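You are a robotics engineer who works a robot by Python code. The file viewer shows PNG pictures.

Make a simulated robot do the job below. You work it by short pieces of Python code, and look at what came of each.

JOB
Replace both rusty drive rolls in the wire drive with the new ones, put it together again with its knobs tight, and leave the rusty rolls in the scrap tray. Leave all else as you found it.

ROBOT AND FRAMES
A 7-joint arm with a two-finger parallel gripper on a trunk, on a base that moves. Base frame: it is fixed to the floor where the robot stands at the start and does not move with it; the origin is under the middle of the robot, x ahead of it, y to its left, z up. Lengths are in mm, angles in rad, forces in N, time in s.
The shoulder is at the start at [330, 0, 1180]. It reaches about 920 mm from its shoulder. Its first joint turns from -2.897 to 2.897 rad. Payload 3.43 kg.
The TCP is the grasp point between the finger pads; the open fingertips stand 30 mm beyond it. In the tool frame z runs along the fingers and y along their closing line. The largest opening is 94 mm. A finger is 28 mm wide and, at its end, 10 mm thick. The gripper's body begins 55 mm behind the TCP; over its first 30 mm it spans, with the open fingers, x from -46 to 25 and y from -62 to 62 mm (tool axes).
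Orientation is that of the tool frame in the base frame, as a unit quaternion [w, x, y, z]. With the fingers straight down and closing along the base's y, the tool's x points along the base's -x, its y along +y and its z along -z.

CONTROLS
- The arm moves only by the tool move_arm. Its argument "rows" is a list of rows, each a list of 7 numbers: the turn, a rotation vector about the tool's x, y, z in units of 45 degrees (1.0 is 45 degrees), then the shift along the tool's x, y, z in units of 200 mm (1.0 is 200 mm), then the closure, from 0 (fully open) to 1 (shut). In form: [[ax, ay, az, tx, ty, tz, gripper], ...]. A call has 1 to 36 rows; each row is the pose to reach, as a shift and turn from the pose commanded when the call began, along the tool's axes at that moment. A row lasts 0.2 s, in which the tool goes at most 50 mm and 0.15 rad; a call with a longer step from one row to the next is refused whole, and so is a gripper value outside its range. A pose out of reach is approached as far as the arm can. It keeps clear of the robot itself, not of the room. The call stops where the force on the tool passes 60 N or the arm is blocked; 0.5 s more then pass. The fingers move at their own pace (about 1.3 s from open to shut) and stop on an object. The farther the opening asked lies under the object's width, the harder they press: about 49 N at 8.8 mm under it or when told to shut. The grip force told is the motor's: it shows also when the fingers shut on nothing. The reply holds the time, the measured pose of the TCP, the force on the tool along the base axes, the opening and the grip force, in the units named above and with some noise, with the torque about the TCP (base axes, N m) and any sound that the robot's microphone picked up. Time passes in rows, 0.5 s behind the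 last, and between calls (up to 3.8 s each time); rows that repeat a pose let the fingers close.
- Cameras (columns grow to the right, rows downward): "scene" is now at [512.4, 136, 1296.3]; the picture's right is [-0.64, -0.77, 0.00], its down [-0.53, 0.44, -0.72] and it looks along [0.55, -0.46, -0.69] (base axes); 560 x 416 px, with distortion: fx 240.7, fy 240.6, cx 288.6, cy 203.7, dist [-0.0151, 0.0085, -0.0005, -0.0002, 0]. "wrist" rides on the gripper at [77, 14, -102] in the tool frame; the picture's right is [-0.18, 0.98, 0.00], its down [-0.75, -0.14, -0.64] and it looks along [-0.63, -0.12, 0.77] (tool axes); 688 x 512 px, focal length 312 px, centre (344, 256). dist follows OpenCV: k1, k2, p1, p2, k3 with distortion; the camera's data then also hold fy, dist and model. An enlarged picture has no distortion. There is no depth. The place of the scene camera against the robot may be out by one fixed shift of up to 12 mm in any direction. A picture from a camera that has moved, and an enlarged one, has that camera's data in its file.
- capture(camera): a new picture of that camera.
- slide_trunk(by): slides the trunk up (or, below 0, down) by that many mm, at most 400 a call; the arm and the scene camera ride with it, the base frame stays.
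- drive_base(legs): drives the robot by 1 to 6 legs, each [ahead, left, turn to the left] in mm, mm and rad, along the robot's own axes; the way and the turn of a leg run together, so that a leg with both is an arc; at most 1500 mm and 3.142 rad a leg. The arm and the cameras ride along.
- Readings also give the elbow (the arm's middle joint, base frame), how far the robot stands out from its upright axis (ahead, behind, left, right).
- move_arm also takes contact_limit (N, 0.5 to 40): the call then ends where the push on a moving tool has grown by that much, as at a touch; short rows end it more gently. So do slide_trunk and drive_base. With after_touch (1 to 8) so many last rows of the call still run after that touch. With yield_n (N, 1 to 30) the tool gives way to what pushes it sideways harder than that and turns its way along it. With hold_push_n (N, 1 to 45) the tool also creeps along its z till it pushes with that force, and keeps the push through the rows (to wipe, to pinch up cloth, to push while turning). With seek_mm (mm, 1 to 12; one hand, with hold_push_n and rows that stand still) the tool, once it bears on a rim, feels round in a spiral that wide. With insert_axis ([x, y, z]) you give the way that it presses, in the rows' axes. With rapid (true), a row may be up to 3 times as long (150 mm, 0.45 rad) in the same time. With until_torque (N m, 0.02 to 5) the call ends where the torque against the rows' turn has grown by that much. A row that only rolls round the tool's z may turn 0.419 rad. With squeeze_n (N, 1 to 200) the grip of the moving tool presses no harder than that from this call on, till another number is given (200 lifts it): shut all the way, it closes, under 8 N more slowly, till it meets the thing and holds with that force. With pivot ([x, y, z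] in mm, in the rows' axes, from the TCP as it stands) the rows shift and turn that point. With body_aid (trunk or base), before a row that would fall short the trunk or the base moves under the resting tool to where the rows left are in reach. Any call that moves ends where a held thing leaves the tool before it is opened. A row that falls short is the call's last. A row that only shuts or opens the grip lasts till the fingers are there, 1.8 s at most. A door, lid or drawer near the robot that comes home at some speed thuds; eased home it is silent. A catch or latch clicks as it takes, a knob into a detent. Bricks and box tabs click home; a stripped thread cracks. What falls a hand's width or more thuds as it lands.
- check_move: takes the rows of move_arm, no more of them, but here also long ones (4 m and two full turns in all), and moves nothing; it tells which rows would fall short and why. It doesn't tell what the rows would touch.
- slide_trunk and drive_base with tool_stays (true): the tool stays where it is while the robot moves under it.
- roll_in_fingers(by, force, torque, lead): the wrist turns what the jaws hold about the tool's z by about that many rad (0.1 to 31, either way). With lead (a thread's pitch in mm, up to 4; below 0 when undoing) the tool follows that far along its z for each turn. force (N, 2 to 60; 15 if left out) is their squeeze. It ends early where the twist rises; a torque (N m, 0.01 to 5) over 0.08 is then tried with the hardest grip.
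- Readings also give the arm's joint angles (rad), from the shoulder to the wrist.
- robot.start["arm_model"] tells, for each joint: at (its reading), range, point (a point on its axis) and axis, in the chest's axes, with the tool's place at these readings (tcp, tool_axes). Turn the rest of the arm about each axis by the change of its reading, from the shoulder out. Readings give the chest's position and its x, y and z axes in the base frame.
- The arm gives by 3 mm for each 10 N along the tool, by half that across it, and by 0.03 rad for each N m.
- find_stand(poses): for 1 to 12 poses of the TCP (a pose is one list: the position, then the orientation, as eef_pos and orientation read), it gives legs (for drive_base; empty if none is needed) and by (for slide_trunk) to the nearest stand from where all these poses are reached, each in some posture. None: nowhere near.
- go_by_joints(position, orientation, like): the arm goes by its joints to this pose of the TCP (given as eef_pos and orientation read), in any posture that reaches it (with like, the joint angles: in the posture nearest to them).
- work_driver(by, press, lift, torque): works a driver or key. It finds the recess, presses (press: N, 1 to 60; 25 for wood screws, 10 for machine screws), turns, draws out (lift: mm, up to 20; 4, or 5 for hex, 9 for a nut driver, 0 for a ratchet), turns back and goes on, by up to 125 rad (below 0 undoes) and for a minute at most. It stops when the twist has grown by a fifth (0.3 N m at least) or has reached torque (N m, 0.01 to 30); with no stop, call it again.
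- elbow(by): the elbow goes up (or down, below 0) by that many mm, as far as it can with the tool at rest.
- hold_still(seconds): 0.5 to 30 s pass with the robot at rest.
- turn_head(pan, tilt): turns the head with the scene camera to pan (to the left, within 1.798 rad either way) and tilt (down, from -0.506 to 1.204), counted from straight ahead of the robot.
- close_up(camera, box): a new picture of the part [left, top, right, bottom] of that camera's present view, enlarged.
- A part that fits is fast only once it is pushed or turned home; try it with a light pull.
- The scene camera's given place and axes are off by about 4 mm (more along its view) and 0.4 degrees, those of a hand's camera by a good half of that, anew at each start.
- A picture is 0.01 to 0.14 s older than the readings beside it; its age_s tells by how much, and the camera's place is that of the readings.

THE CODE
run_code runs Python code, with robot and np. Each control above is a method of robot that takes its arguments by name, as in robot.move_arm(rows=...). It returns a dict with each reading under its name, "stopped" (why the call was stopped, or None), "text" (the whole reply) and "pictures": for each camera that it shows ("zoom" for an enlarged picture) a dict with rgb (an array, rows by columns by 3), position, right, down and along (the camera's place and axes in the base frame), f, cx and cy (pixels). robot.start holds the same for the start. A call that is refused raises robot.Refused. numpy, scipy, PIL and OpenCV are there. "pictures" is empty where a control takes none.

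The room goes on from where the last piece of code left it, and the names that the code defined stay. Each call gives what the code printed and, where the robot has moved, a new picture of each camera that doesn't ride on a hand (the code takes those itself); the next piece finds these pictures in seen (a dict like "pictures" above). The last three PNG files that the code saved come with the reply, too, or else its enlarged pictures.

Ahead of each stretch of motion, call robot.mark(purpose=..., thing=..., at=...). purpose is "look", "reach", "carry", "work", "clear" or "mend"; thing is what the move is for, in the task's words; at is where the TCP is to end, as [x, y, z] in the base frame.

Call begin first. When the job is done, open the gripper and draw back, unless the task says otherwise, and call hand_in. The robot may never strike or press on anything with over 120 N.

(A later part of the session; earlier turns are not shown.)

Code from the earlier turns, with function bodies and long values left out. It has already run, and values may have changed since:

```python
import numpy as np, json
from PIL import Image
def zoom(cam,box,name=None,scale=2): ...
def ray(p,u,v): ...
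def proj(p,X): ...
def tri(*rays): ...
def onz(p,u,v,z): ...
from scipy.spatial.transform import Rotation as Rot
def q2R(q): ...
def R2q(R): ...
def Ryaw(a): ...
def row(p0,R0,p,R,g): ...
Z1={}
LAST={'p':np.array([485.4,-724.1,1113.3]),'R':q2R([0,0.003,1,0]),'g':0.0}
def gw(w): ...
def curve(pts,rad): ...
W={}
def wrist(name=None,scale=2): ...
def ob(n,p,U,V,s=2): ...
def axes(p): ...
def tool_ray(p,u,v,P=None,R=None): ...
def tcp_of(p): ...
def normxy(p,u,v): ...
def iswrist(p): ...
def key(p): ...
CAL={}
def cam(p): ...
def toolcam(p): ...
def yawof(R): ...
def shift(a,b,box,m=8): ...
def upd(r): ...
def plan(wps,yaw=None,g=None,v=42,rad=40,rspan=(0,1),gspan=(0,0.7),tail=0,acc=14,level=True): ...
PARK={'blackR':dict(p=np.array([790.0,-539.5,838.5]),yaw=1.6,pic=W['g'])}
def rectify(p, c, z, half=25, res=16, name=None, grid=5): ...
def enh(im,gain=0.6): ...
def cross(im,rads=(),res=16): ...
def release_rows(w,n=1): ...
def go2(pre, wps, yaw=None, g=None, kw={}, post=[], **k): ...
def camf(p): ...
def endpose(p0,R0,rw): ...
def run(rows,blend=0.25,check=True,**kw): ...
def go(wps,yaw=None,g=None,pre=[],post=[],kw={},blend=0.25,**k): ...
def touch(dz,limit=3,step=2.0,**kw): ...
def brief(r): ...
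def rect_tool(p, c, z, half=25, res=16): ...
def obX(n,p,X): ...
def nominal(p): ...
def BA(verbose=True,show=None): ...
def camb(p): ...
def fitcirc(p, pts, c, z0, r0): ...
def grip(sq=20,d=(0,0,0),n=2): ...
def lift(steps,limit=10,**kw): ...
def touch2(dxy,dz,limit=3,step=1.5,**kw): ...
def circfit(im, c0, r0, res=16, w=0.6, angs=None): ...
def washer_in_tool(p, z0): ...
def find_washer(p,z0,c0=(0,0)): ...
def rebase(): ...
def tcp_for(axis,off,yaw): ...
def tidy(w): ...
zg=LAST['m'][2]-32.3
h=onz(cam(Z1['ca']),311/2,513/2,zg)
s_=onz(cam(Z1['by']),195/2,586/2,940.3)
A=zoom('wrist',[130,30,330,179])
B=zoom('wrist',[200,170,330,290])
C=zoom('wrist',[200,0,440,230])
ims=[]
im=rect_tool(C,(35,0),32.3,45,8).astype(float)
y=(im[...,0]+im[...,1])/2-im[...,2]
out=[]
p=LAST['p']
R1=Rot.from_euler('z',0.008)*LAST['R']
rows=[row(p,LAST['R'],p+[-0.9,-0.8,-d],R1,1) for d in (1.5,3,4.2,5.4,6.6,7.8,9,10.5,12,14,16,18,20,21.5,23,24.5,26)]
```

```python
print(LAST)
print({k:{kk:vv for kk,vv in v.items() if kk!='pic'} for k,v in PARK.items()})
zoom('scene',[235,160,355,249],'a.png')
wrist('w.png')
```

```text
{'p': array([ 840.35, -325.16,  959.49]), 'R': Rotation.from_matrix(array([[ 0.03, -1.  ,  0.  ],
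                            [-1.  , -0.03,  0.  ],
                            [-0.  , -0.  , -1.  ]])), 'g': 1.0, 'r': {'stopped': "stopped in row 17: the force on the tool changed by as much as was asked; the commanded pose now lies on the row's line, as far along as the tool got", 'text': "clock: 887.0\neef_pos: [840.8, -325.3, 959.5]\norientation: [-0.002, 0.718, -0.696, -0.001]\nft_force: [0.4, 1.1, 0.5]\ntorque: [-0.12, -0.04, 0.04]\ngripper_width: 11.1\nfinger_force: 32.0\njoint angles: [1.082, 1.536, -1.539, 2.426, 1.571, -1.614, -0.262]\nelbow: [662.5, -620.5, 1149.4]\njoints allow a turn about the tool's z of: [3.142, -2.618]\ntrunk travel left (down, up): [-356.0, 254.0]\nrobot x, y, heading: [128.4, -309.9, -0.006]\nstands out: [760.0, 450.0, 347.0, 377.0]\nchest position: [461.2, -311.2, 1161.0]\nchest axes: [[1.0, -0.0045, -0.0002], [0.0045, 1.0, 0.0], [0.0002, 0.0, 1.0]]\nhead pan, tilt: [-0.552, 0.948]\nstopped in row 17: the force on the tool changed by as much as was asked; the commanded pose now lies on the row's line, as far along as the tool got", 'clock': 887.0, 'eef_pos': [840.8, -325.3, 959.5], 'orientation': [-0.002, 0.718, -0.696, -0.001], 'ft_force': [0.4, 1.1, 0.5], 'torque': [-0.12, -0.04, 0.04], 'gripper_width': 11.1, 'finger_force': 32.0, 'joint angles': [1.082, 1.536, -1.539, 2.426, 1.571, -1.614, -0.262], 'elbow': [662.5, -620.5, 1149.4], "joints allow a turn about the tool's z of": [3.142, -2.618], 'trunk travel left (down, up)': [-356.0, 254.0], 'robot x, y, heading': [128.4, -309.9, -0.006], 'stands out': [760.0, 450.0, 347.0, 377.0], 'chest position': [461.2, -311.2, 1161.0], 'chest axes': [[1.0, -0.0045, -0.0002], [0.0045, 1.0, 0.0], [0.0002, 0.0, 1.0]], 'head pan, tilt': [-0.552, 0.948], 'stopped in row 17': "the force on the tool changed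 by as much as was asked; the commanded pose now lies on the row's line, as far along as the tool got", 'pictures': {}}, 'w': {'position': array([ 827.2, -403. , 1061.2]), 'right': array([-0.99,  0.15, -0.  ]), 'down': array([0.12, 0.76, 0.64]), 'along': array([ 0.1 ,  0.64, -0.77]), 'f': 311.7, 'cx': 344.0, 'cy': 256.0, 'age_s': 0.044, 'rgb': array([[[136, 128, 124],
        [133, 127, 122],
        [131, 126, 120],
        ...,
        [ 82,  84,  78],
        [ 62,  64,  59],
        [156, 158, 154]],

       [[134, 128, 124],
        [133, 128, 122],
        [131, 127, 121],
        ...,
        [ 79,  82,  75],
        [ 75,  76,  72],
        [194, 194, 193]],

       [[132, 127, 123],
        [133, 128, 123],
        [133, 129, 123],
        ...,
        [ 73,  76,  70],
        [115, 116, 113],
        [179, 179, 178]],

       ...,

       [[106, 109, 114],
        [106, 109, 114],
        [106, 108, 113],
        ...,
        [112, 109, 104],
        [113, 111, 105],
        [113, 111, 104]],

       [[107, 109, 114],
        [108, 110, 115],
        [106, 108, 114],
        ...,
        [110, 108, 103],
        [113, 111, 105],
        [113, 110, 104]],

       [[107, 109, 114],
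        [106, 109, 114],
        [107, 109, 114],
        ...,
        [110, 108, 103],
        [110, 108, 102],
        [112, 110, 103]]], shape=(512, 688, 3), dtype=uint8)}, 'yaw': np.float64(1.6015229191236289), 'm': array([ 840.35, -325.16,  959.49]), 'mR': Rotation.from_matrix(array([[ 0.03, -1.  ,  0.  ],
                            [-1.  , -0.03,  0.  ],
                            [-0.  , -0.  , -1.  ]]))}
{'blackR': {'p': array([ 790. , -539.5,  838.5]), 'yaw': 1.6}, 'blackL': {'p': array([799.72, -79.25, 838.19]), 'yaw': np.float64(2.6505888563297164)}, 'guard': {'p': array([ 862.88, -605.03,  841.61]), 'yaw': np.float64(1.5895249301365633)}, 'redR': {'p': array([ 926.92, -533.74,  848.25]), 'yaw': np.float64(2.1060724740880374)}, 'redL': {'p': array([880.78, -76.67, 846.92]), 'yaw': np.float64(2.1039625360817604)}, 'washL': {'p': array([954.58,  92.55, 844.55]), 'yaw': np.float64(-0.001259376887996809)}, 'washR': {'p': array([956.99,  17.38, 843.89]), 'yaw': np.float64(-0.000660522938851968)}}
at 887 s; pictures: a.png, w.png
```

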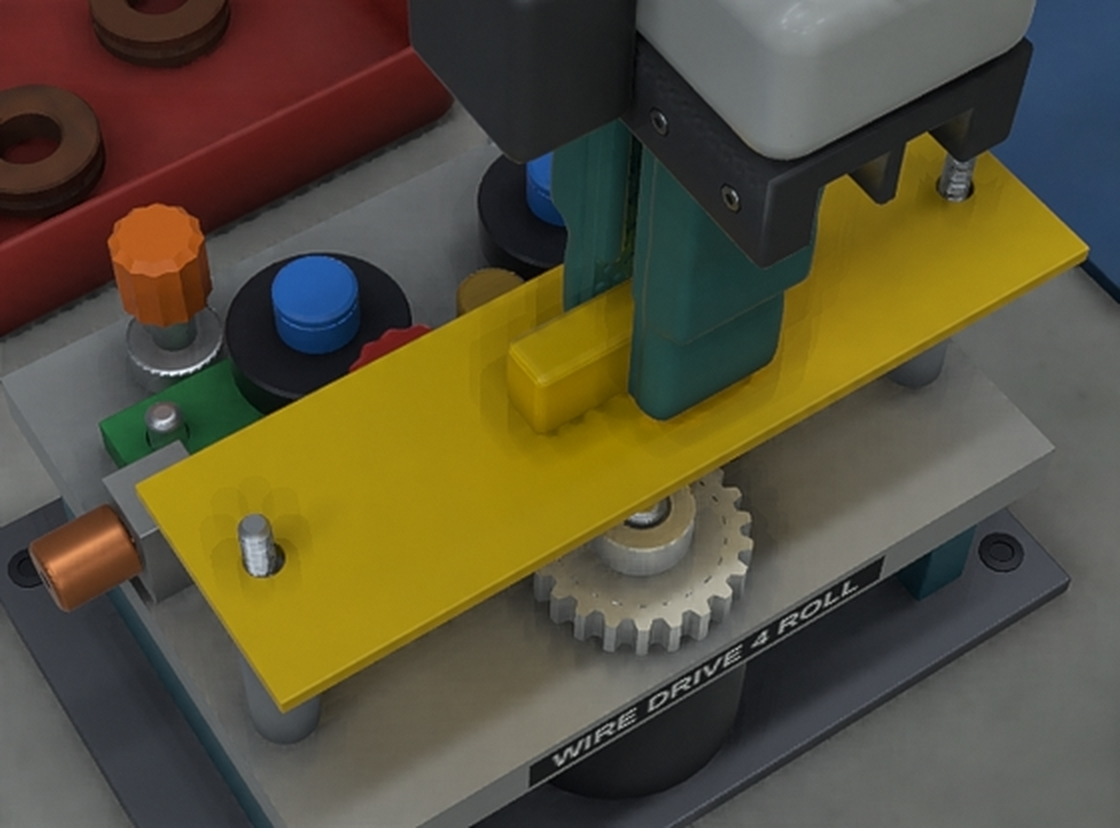

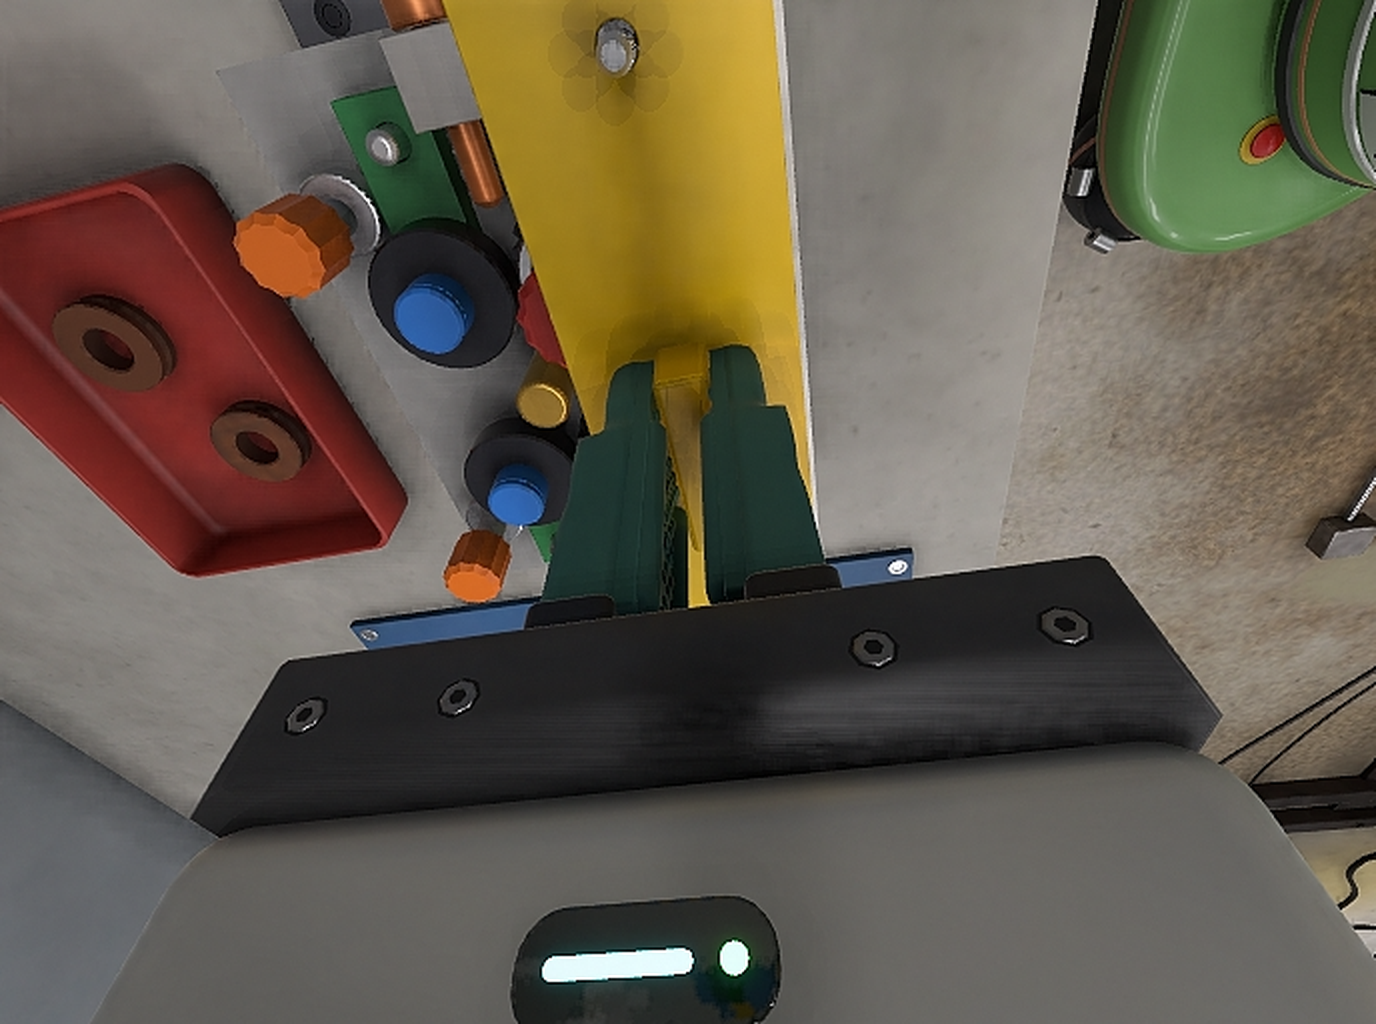

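```python
print({k:np.round(v,1) for k,v in CAL['X'].items()} if isinstance(CAL['X'],dict) else CAL['X'])
s=robot.capture(camera='scene')['pictures']['scene']
Image.fromarray(s['rgb']).resize((1400,1040),Image.LANCZOS).save('s.png')
im=rect_tool(PARK['blackR']['pic'],(0,0),11.3,25)
Image.fromarray(cross(im,[12.1]) if True else im).save('k.png') if isinstance(cross(im,[12.1]),np.ndarray) else cross(im,[12.1]).save('k.png')
```

```text
{'base FR': array([ 803.6, -426.2,  805.2]), 'blueL': array([ 906.2, -281.9,  903. ]), 'blueR': array([ 908. , -345.8,  903. ]), 'bolt FR': array([ 817.9, -416.5,  806.1]), 'brass': array([ 887.3, -314.6,  899.2]), 'guard BL': array([ 864.6, -223.1,  928.2]), 'guard BR': array([ 869.6, -407. ,  928.3]), 'guard FL': array([ 811.3, -225. ,  928.2]), 'guard FR': array([ 816.2, -408.3,  928.4]), 'knobL': array([ 838.7, -235.5,  950.9]), 'knobR': array([ 842.7, -395.9,  950.9]), 'motor': array([ 832.1, -315.9,  891.8]), 'orL': array([ 928.5, -257.3,  911.9]), 'orR': array([ 931.9, -369.9,  911.8]), 'peg1': array([954.2,  92.4, 816. ]), 'peg2': array([956.1,  17.4, 816.1]), 'pinL': array([ 904.8, -243.7,  886.6]), 'pinR': array([ 908.6, -384. ,  886.9]), 'plate BL': array([ 944.2, -220.9,  869.4]), 'plate FL': array([ 803.3, -224.6,  869.4]), 'plate FR': array([ 808. , -408.5,  869.4]), 'redL': array([ 863.5, -282.7,  921.3]), 'redR': array([ 865. , -346.7,  921.2]), 'riv1 BR': array([1080.8, -120.4,  806.2]), 'riv2 BL': array([1091.8, -498.6,  806.2]), 'riv2 BR': array([1097.8, -750.5,  806.2]), 'riv2 FL': array([ 759.2, -507. ,  806.2]), 'riv2 FR': array([ 765.7, -758.8,  806.2]), 'roll1': array([795.1,  37.3, 817.5]), 'roll2': array([1011.6,    1.2,  817.4]), 's1': array([ 934.1, -648.6,  817.7]), 's2': array([ 935.4, -713. ,  818.6]), 's3': array([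 870.8, -720.2,  818.2]), 'spinL': array([ 863.3, -282.8,  908.5]), 'spinR': array([ 865.1, -347. ,  908.5]), 'studL': array([ 838.2, -235.6,  940.3]), 'studR': array([ 842.2, -395.4,  940.4]), 't1': array([ 985.7, -536.6,  844.2]), 't2': array([ 988. , -597.1,  844.2])}
at 887 s; pictures: s.png, k.png
```

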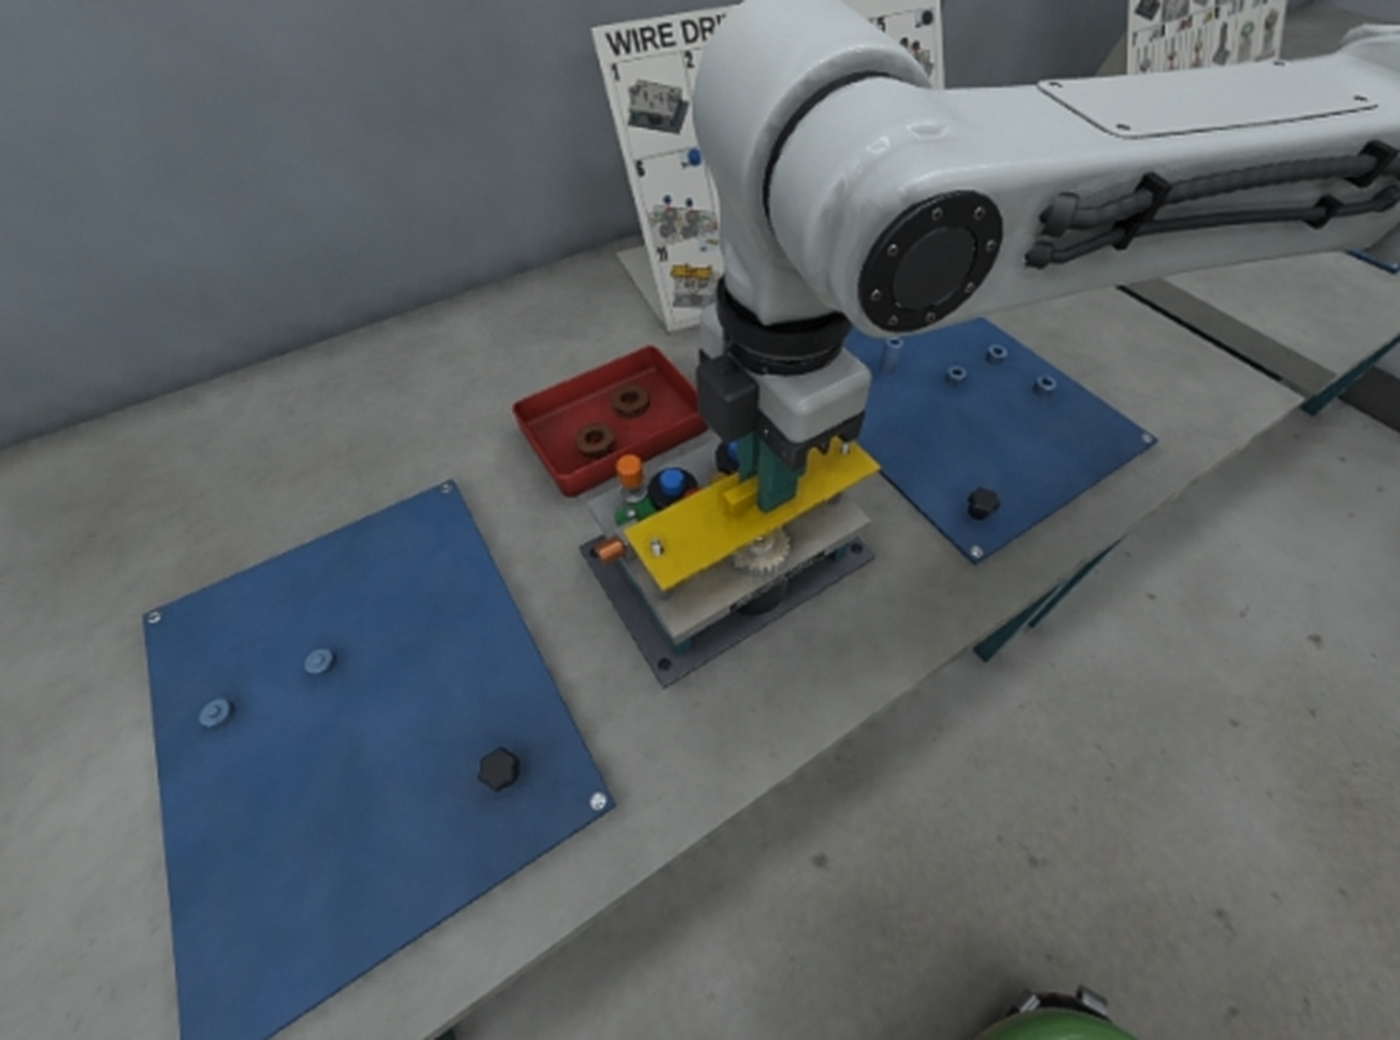

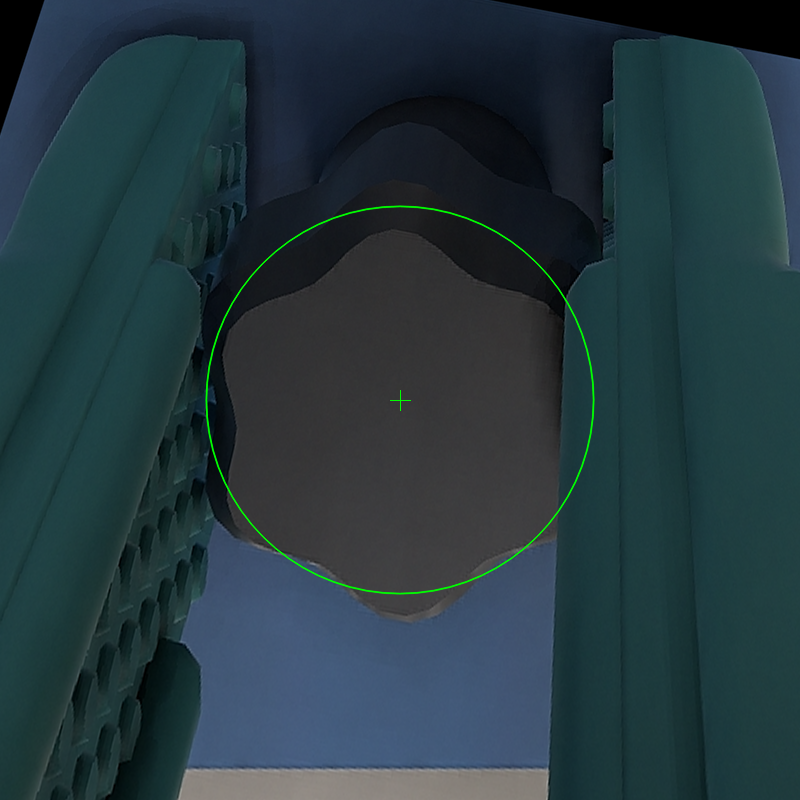

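```python
KR=np.array([790.0,-538.4]); yawK=1.600+np.pi/3
p=LAST['p'].copy()
robot.mark(purpose='clear',thing='guard',at=[float(p[0]),float(p[1]),1000.0])
r=go([p+[0,0,22]],pre=release_rows(28),g=gw(34),acc=8,tail=0)
robot.mark(purpose='reach',thing='right black knob',at=[float(KR[0]),float(KR[1]),838.5])
r=go([(p[0]-3,p[1]-12,1005),(KR[0]+8,KR[1]+35,995),(KR[0],KR[1],930),(KR[0],KR[1],864)],yaw=yawK,g=gw(42),rspan=(0.05,0.85),rad=40,acc=8,tail=1)
z=zoom('wrist',[270,130,430,249],'z.png')
zoom('scene',[235,160,355,249],'a.png')
print(LAST['p'],LAST['m'],LAST['yaw'])
zt=LAST['p'][2]-827.3
im=rect_tool(z,(0,0),zt,25)
Image.fromarray(cross(enh(im),[12.1])).save('k.png')
```

```text
t 888.9 p [ 839.9  -324.62  983.07] yaw 1.602 tilt -0.0026 -0.0040 F [0.2, 1.3, -0.3] T [-0.02, 0.01, -0.04] w 33.9 ff 0.0 
   q [1.073, 1.571, -1.475, 2.421, 1.644, -1.639, -0.258] elbow z 1166.2 stop:  
   err [-0.45  0.54  1.58] [-4.01  2.65  0.77]
t 892.1 p [ 789.91 -538.28  863.8 ] yaw 2.648 tilt -0.0039 0.0030 F [-0.1, 0.1, 0.1] T [-0.03, -0.01, 0.0] w 42.1 ff 0.1 
   q [1.623, 1.389, -1.763, 2.318, 1.312, -1.557, -1.937] elbow z 1086.5 stop:  
   err [-0.09  0.12 -0.2 ] [3.02 3.93 0.49]
[ 789.98 -538.37  863.95] [ 789.91 -538.28  863.8 ] 2.6473211138362456
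at 892 s; pictures: scene, z.png, a.png, k.png
```

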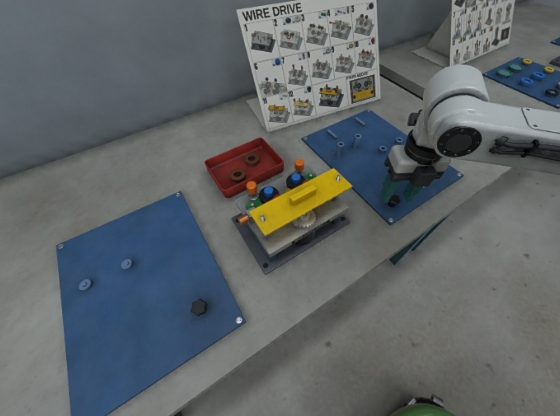

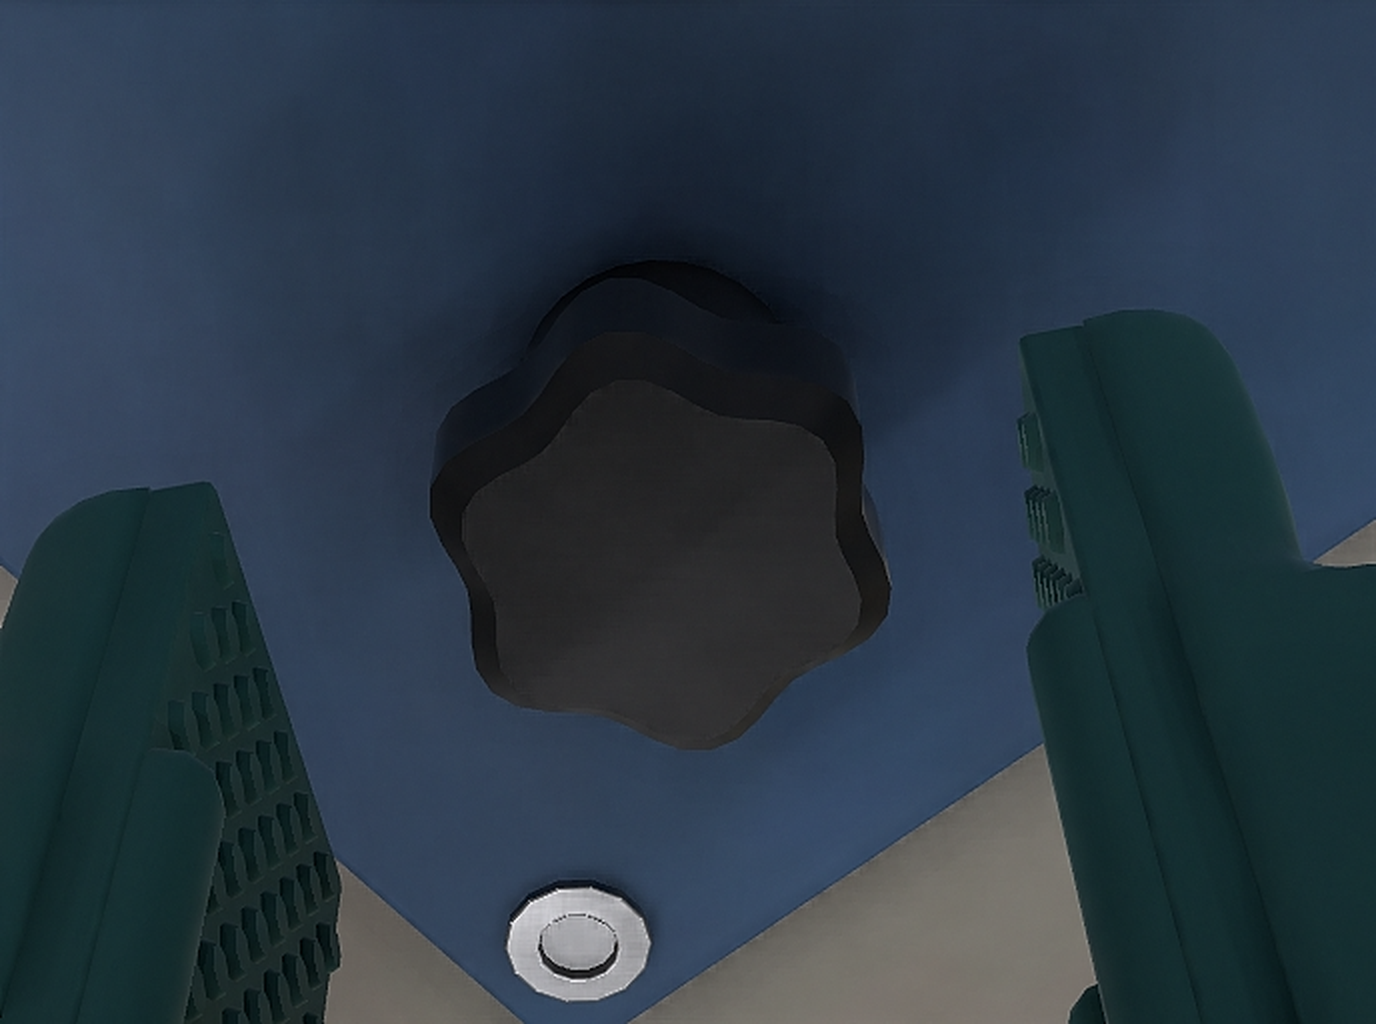

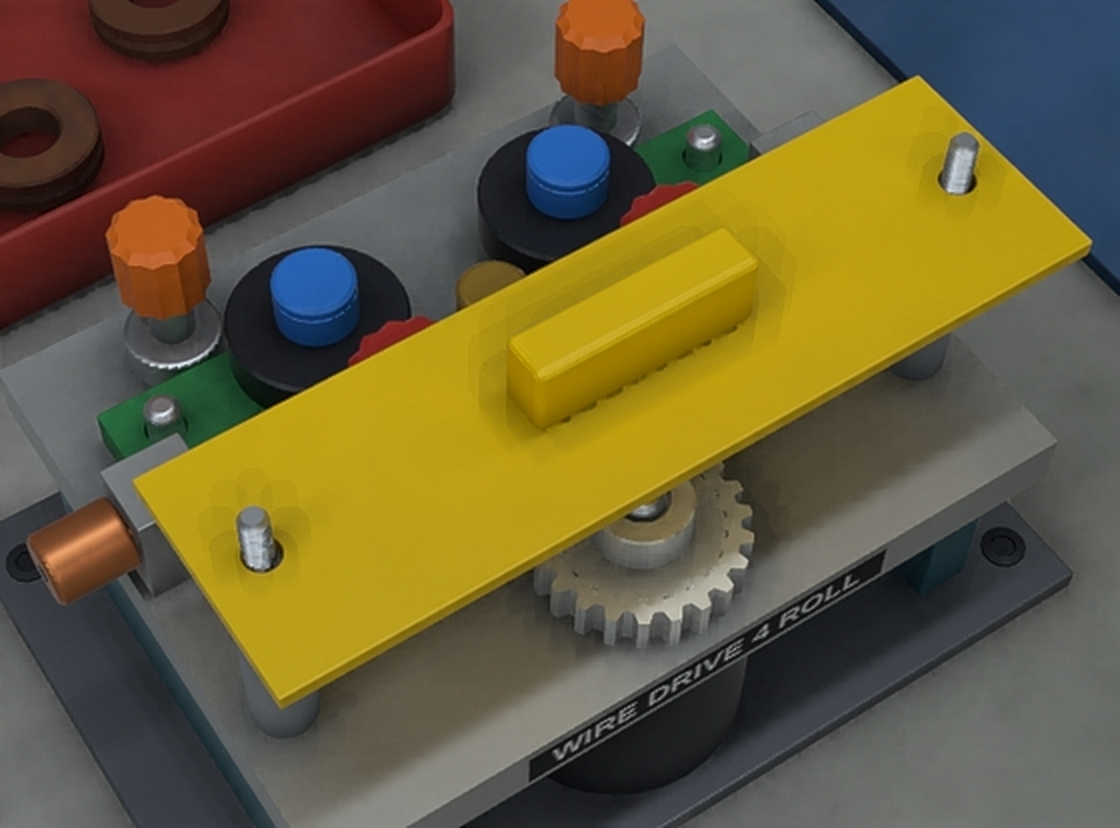

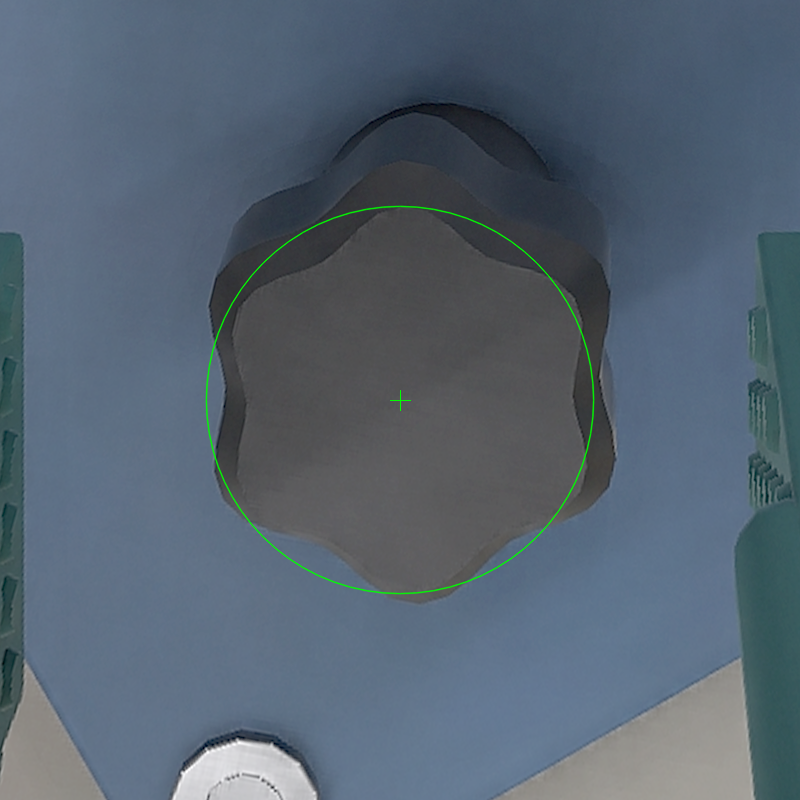

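```python
t=LAST['p']+LAST['R'].apply([-0.05,0.6,0]); t[2]=838.6
r=go([t],yaw=LAST['yaw']+0.03,acc=6,tail=1,post=[1.0,1.0],kw=dict(squeeze_n=20))
z=zoom('wrist',[280,170,420,274],'z.png')
im=rect_tool(z,(0,0),LAST['p'][2]-827.3,25)
Image.fromarray(cross(enh(im),[12.1])).save('k.png')
HK=z; print(LAST['p'],LAST['m'],LAST['yaw'])
```

```text
t 894.7 p [ 790.33 -539.03  839.28] yaw 2.676 tilt 0.0003 0.0026 F [-1.3, 0.3, 0.0] T [0.03, 0.0, -0.03] w 25.2 ff 17.4 
   q [1.627, 1.358, -1.824, 2.295, 1.244, -1.527, -1.977] elbow z 1072.8 stop:  {'mean force': [0.13, -0.01, 0.08]}
   err [ 0.68 -0.15  0.68] [ 2.58 -0.31 -1.54]
[ 789.82 -538.91  838.77] [ 790.33 -539.03  839.28] 2.6769358686889007
at 895 s; pictures: scene, z.png, k.png
```

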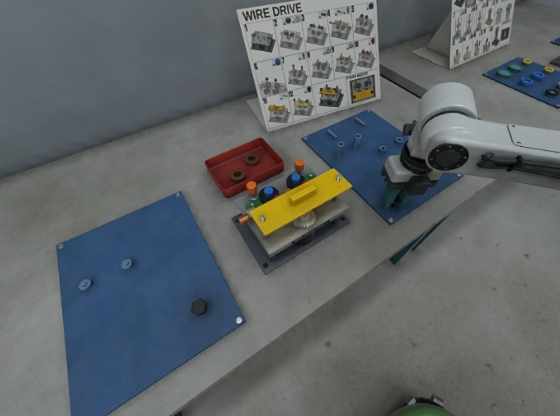

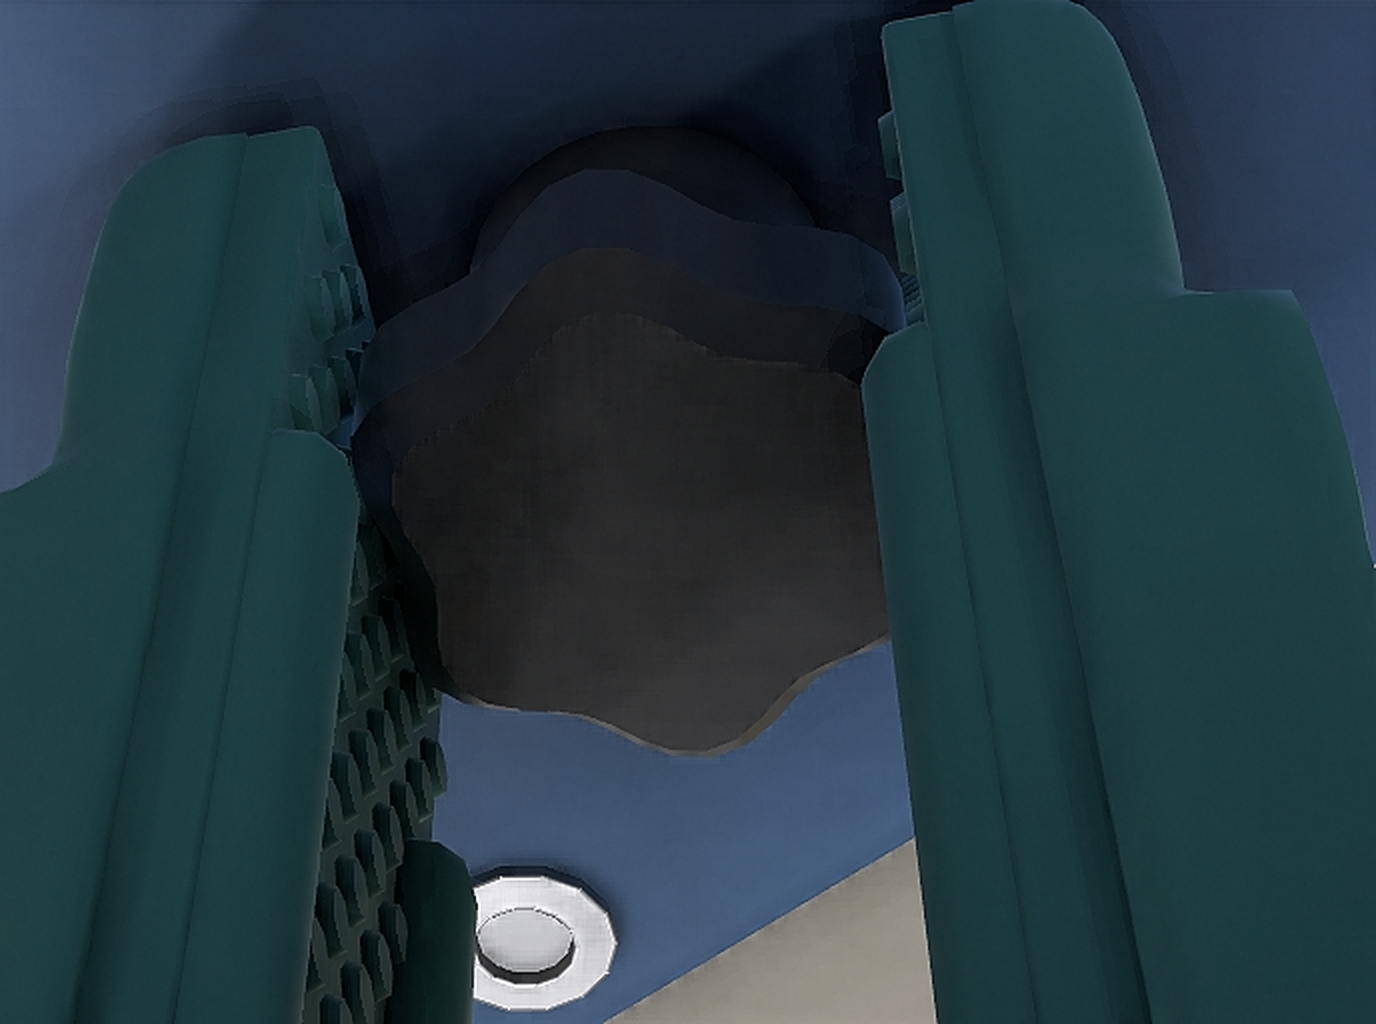

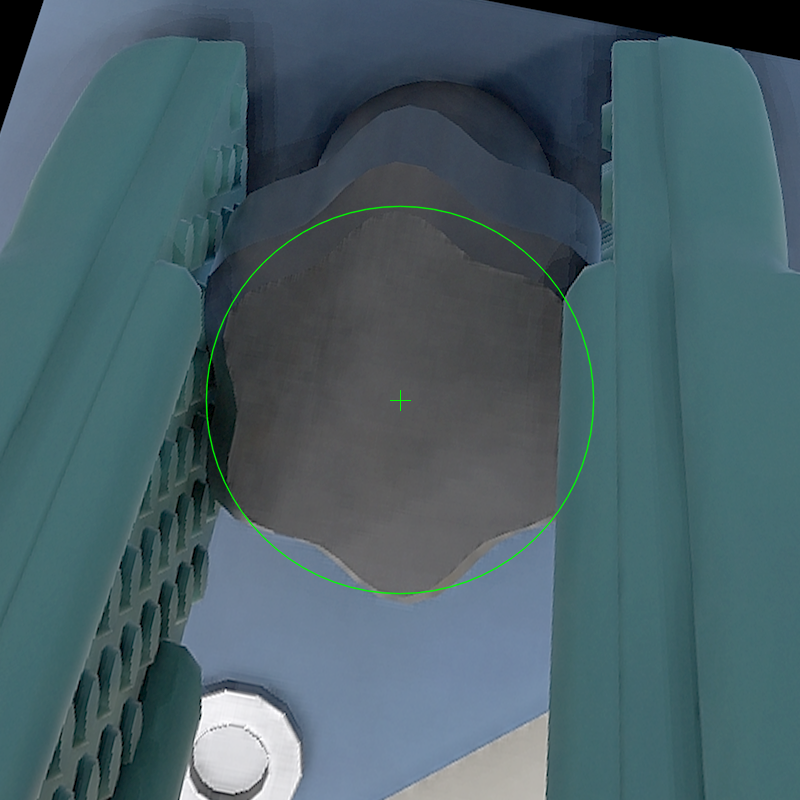

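```python
OFF=np.array([-0.25,0.1]); SR=np.array([842.3,-395.5]); yw=3.65
xy=tcp_for(SR,OFF,yw); p=LAST['p'].copy()
robot.mark(purpose='carry',thing='right black knob',at=[float(xy[0]),float(xy[1]),966.0])
r=go([p+[0,0,172],(xy[0],xy[1],1025),(xy[0],xy[1],997)],yaw=yw,rspan=(0.08,0.9),rad=40,acc=8,tail=1)
z=zoom('wrist',[270,100,430,219],'z.png')
print(LAST['p'],LAST['m'],LAST['yaw'])
zt=LAST['p'][2]-940.3
im=rect_tool(z,(0,0),zt,12,res=32)
Image.fromarray(cross(im.copy(),[2.0,3.0],res=32)).save('k.png')
zoom('scene',[300,160,360,205],'a.png')
```

```text
t 897.7 p [ 843.06 -394.04  996.67] yaw 3.653 tilt -0.0025 -0.0043 F [1.1, 0.4, -0.1] T [0.02, -0.01, 0.0] w 25.2 ff 17.4 
   q [1.236, 1.613, -1.447, 2.381, 1.689, -1.63, -2.505] elbow z 1180.7 stop:  
   err [ 0.59  1.25 -0.33] [-4.33  2.49  3.13]
[ 842.62 -394.98  996.92] [ 843.06 -394.04  996.67] 3.65078306098456
at 898 s; pictures: scene, z.png, k.png, a.png
```

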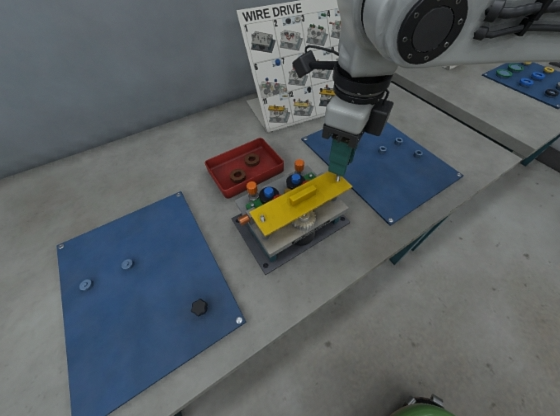

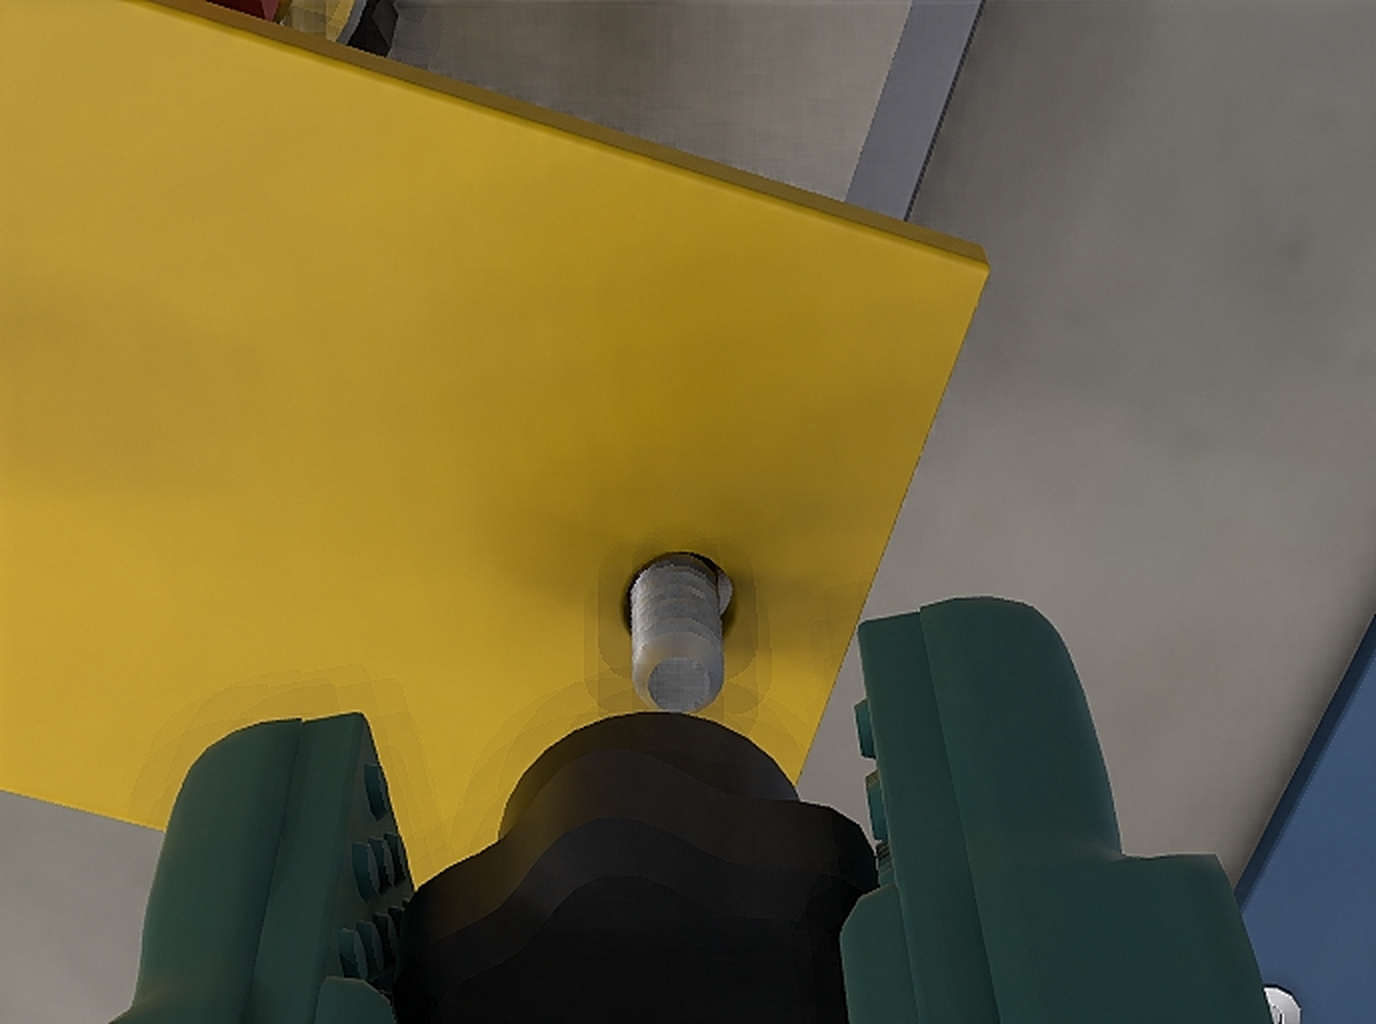

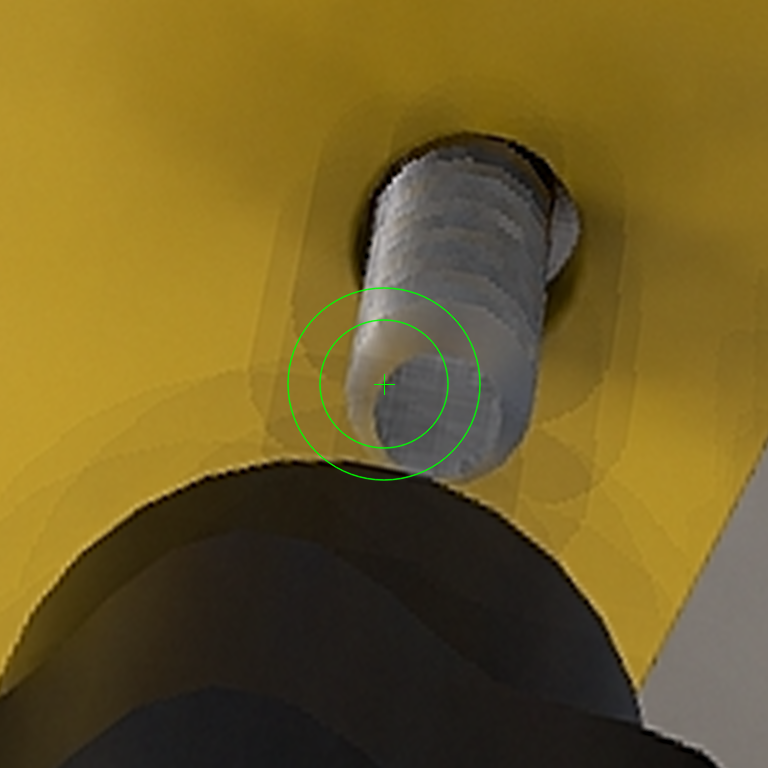

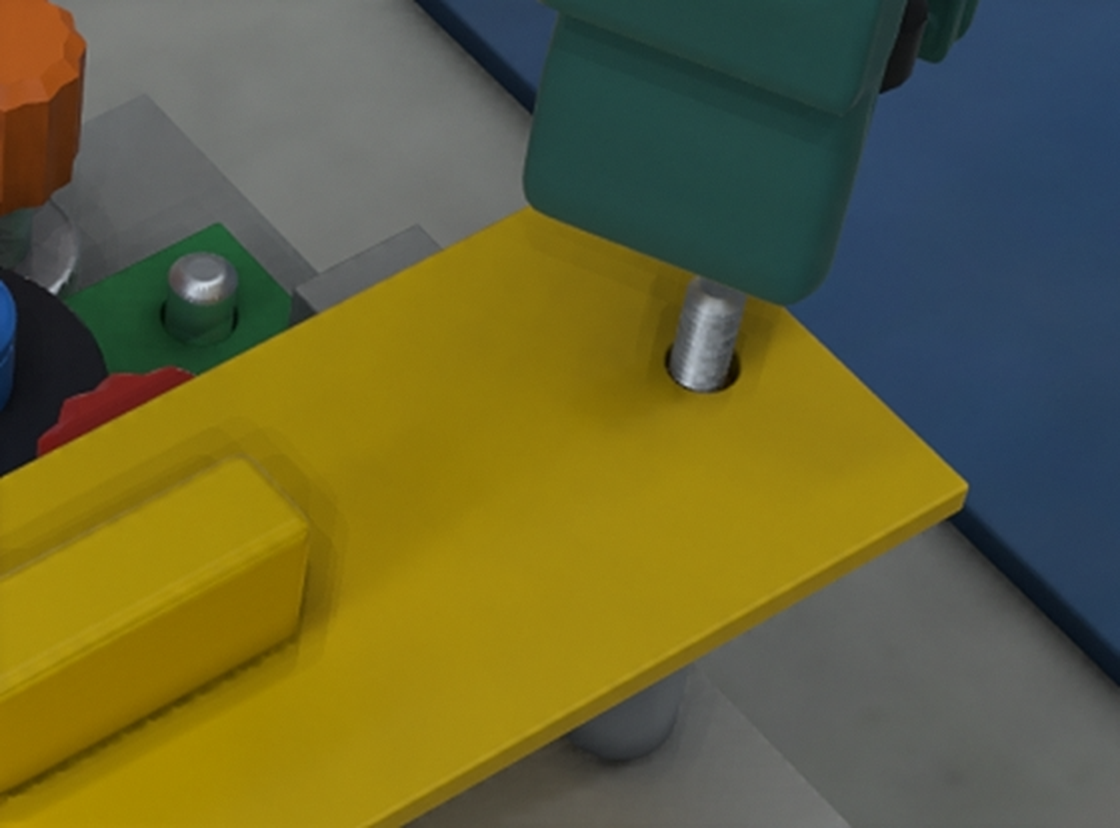

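```python
z=zoom('wrist',[310,150,380,202],None)
zt=LAST['p'][2]-940.3
im=rect_tool(z,(0,0),zt,12,res=32)
print(circfit(im,(-1.05,1.7),2.0,res=32,w=0.4))
Image.fromarray(cross(im.copy(),[2.0,3.0],res=32)).save('k.png')
im2=rect_tool(z,(0,0),33.9,12,res=32)
print(circfit(im2,(-0.25,0.1),9.0,res=32,w=0.8,angs=np.arange(-60,61,3)))
Image.fromarray(cross(im2.copy(),[9.0],res=32)).save('k2.png')
print([tcp_of(robot.capture(camera='wrist')['pictures']['wrist'])[0] for i in range(3)])
```

```text
[-1.    1.67  1.98  0.02]
[-0.14 -0.01  9.03  0.02]
[array([ 841.75, -395.06,  996.67]), array([ 841.75, -395.06,  996.67]), array([ 841.75, -395.06,  996.67])]
at 898 s; pictures: k.png, k2.png
```

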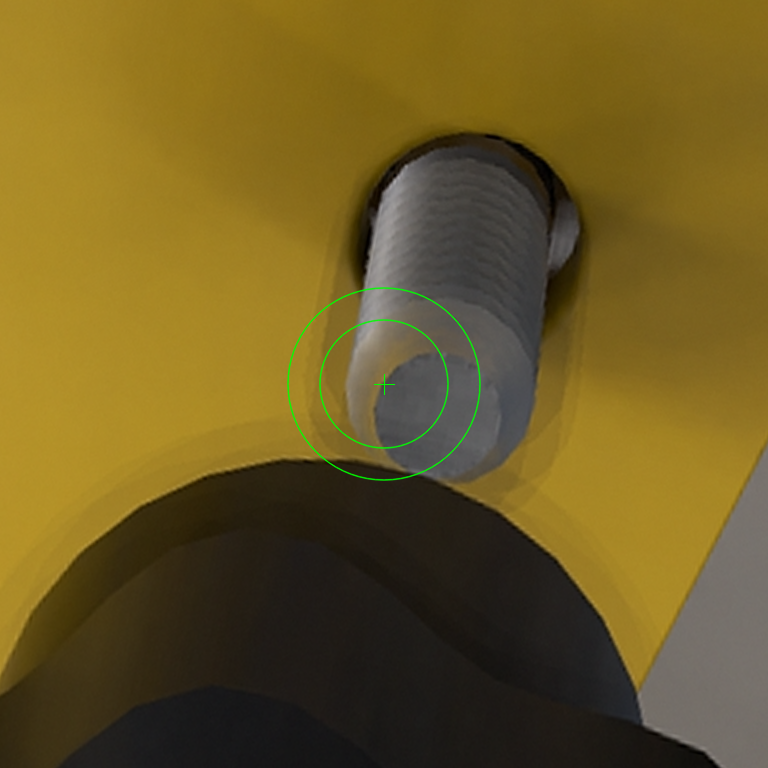

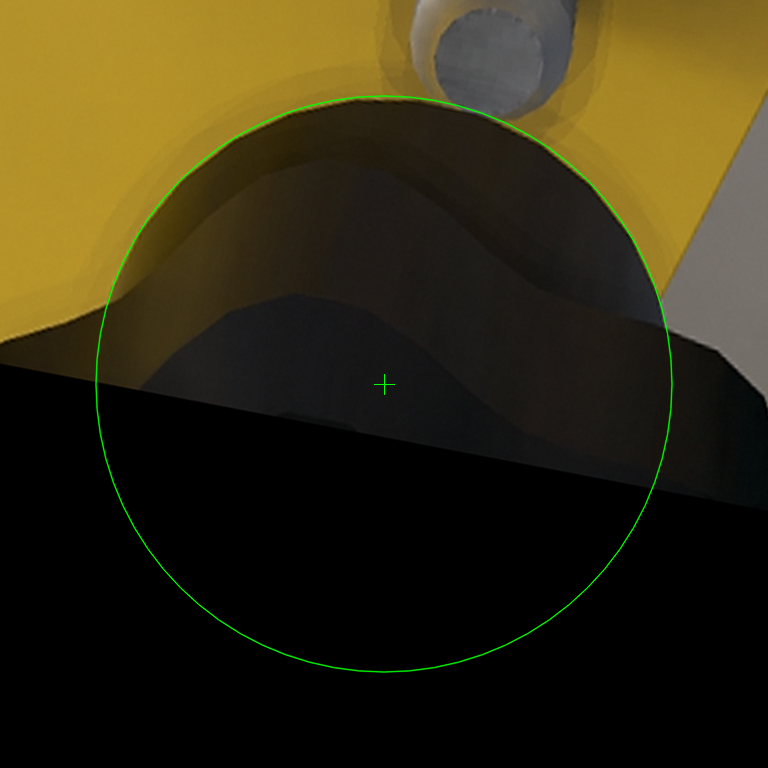

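```python
ZA=zoom('wrist',[250,60,450,209],None); PA=LAST['p'].copy()
d=LAST['R'].apply([-0.86,1.68,0]); print(d)
t=LAST['p']+0.6*np.array([d[0],d[1],0]); t[2]=977.0
r=go([t],acc=4,v=8,tail=1,level=False)
ZB=zoom('wrist',[250,60,450,209],'z.png'); PB=LAST['p'].copy()
A=rect_tool(ZA,(20,0),PA[2]-928.2,35,res=12); B=rect_tool(ZB,(20,0),PB[2]-928.2,35,res=12)
Image.fromarray(np.hstack([A,B])).save('k.png'); print(PA,PB)
```

```text
[ 0.07 -1.89  0.  ]
t 898.8 p [ 842.23 -395.68  976.88] yaw 3.653 tilt -0.0010 -0.0052 F [-1.2, -0.6, 0.3] T [-0.03, 0.02, 0.01] w 25.2 ff 17.5 
   q [1.243, 1.58, -1.497, 2.388, 1.63, -1.62, -2.508] elbow z 1165.0 stop:  
   err [-0.43  0.43 -0.12] [-4.1   0.4   2.56]
[ 842.62 -394.98  996.92] [ 842.55 -396.    976.97]
at 899 s; pictures: scene, z.png, k.png
```

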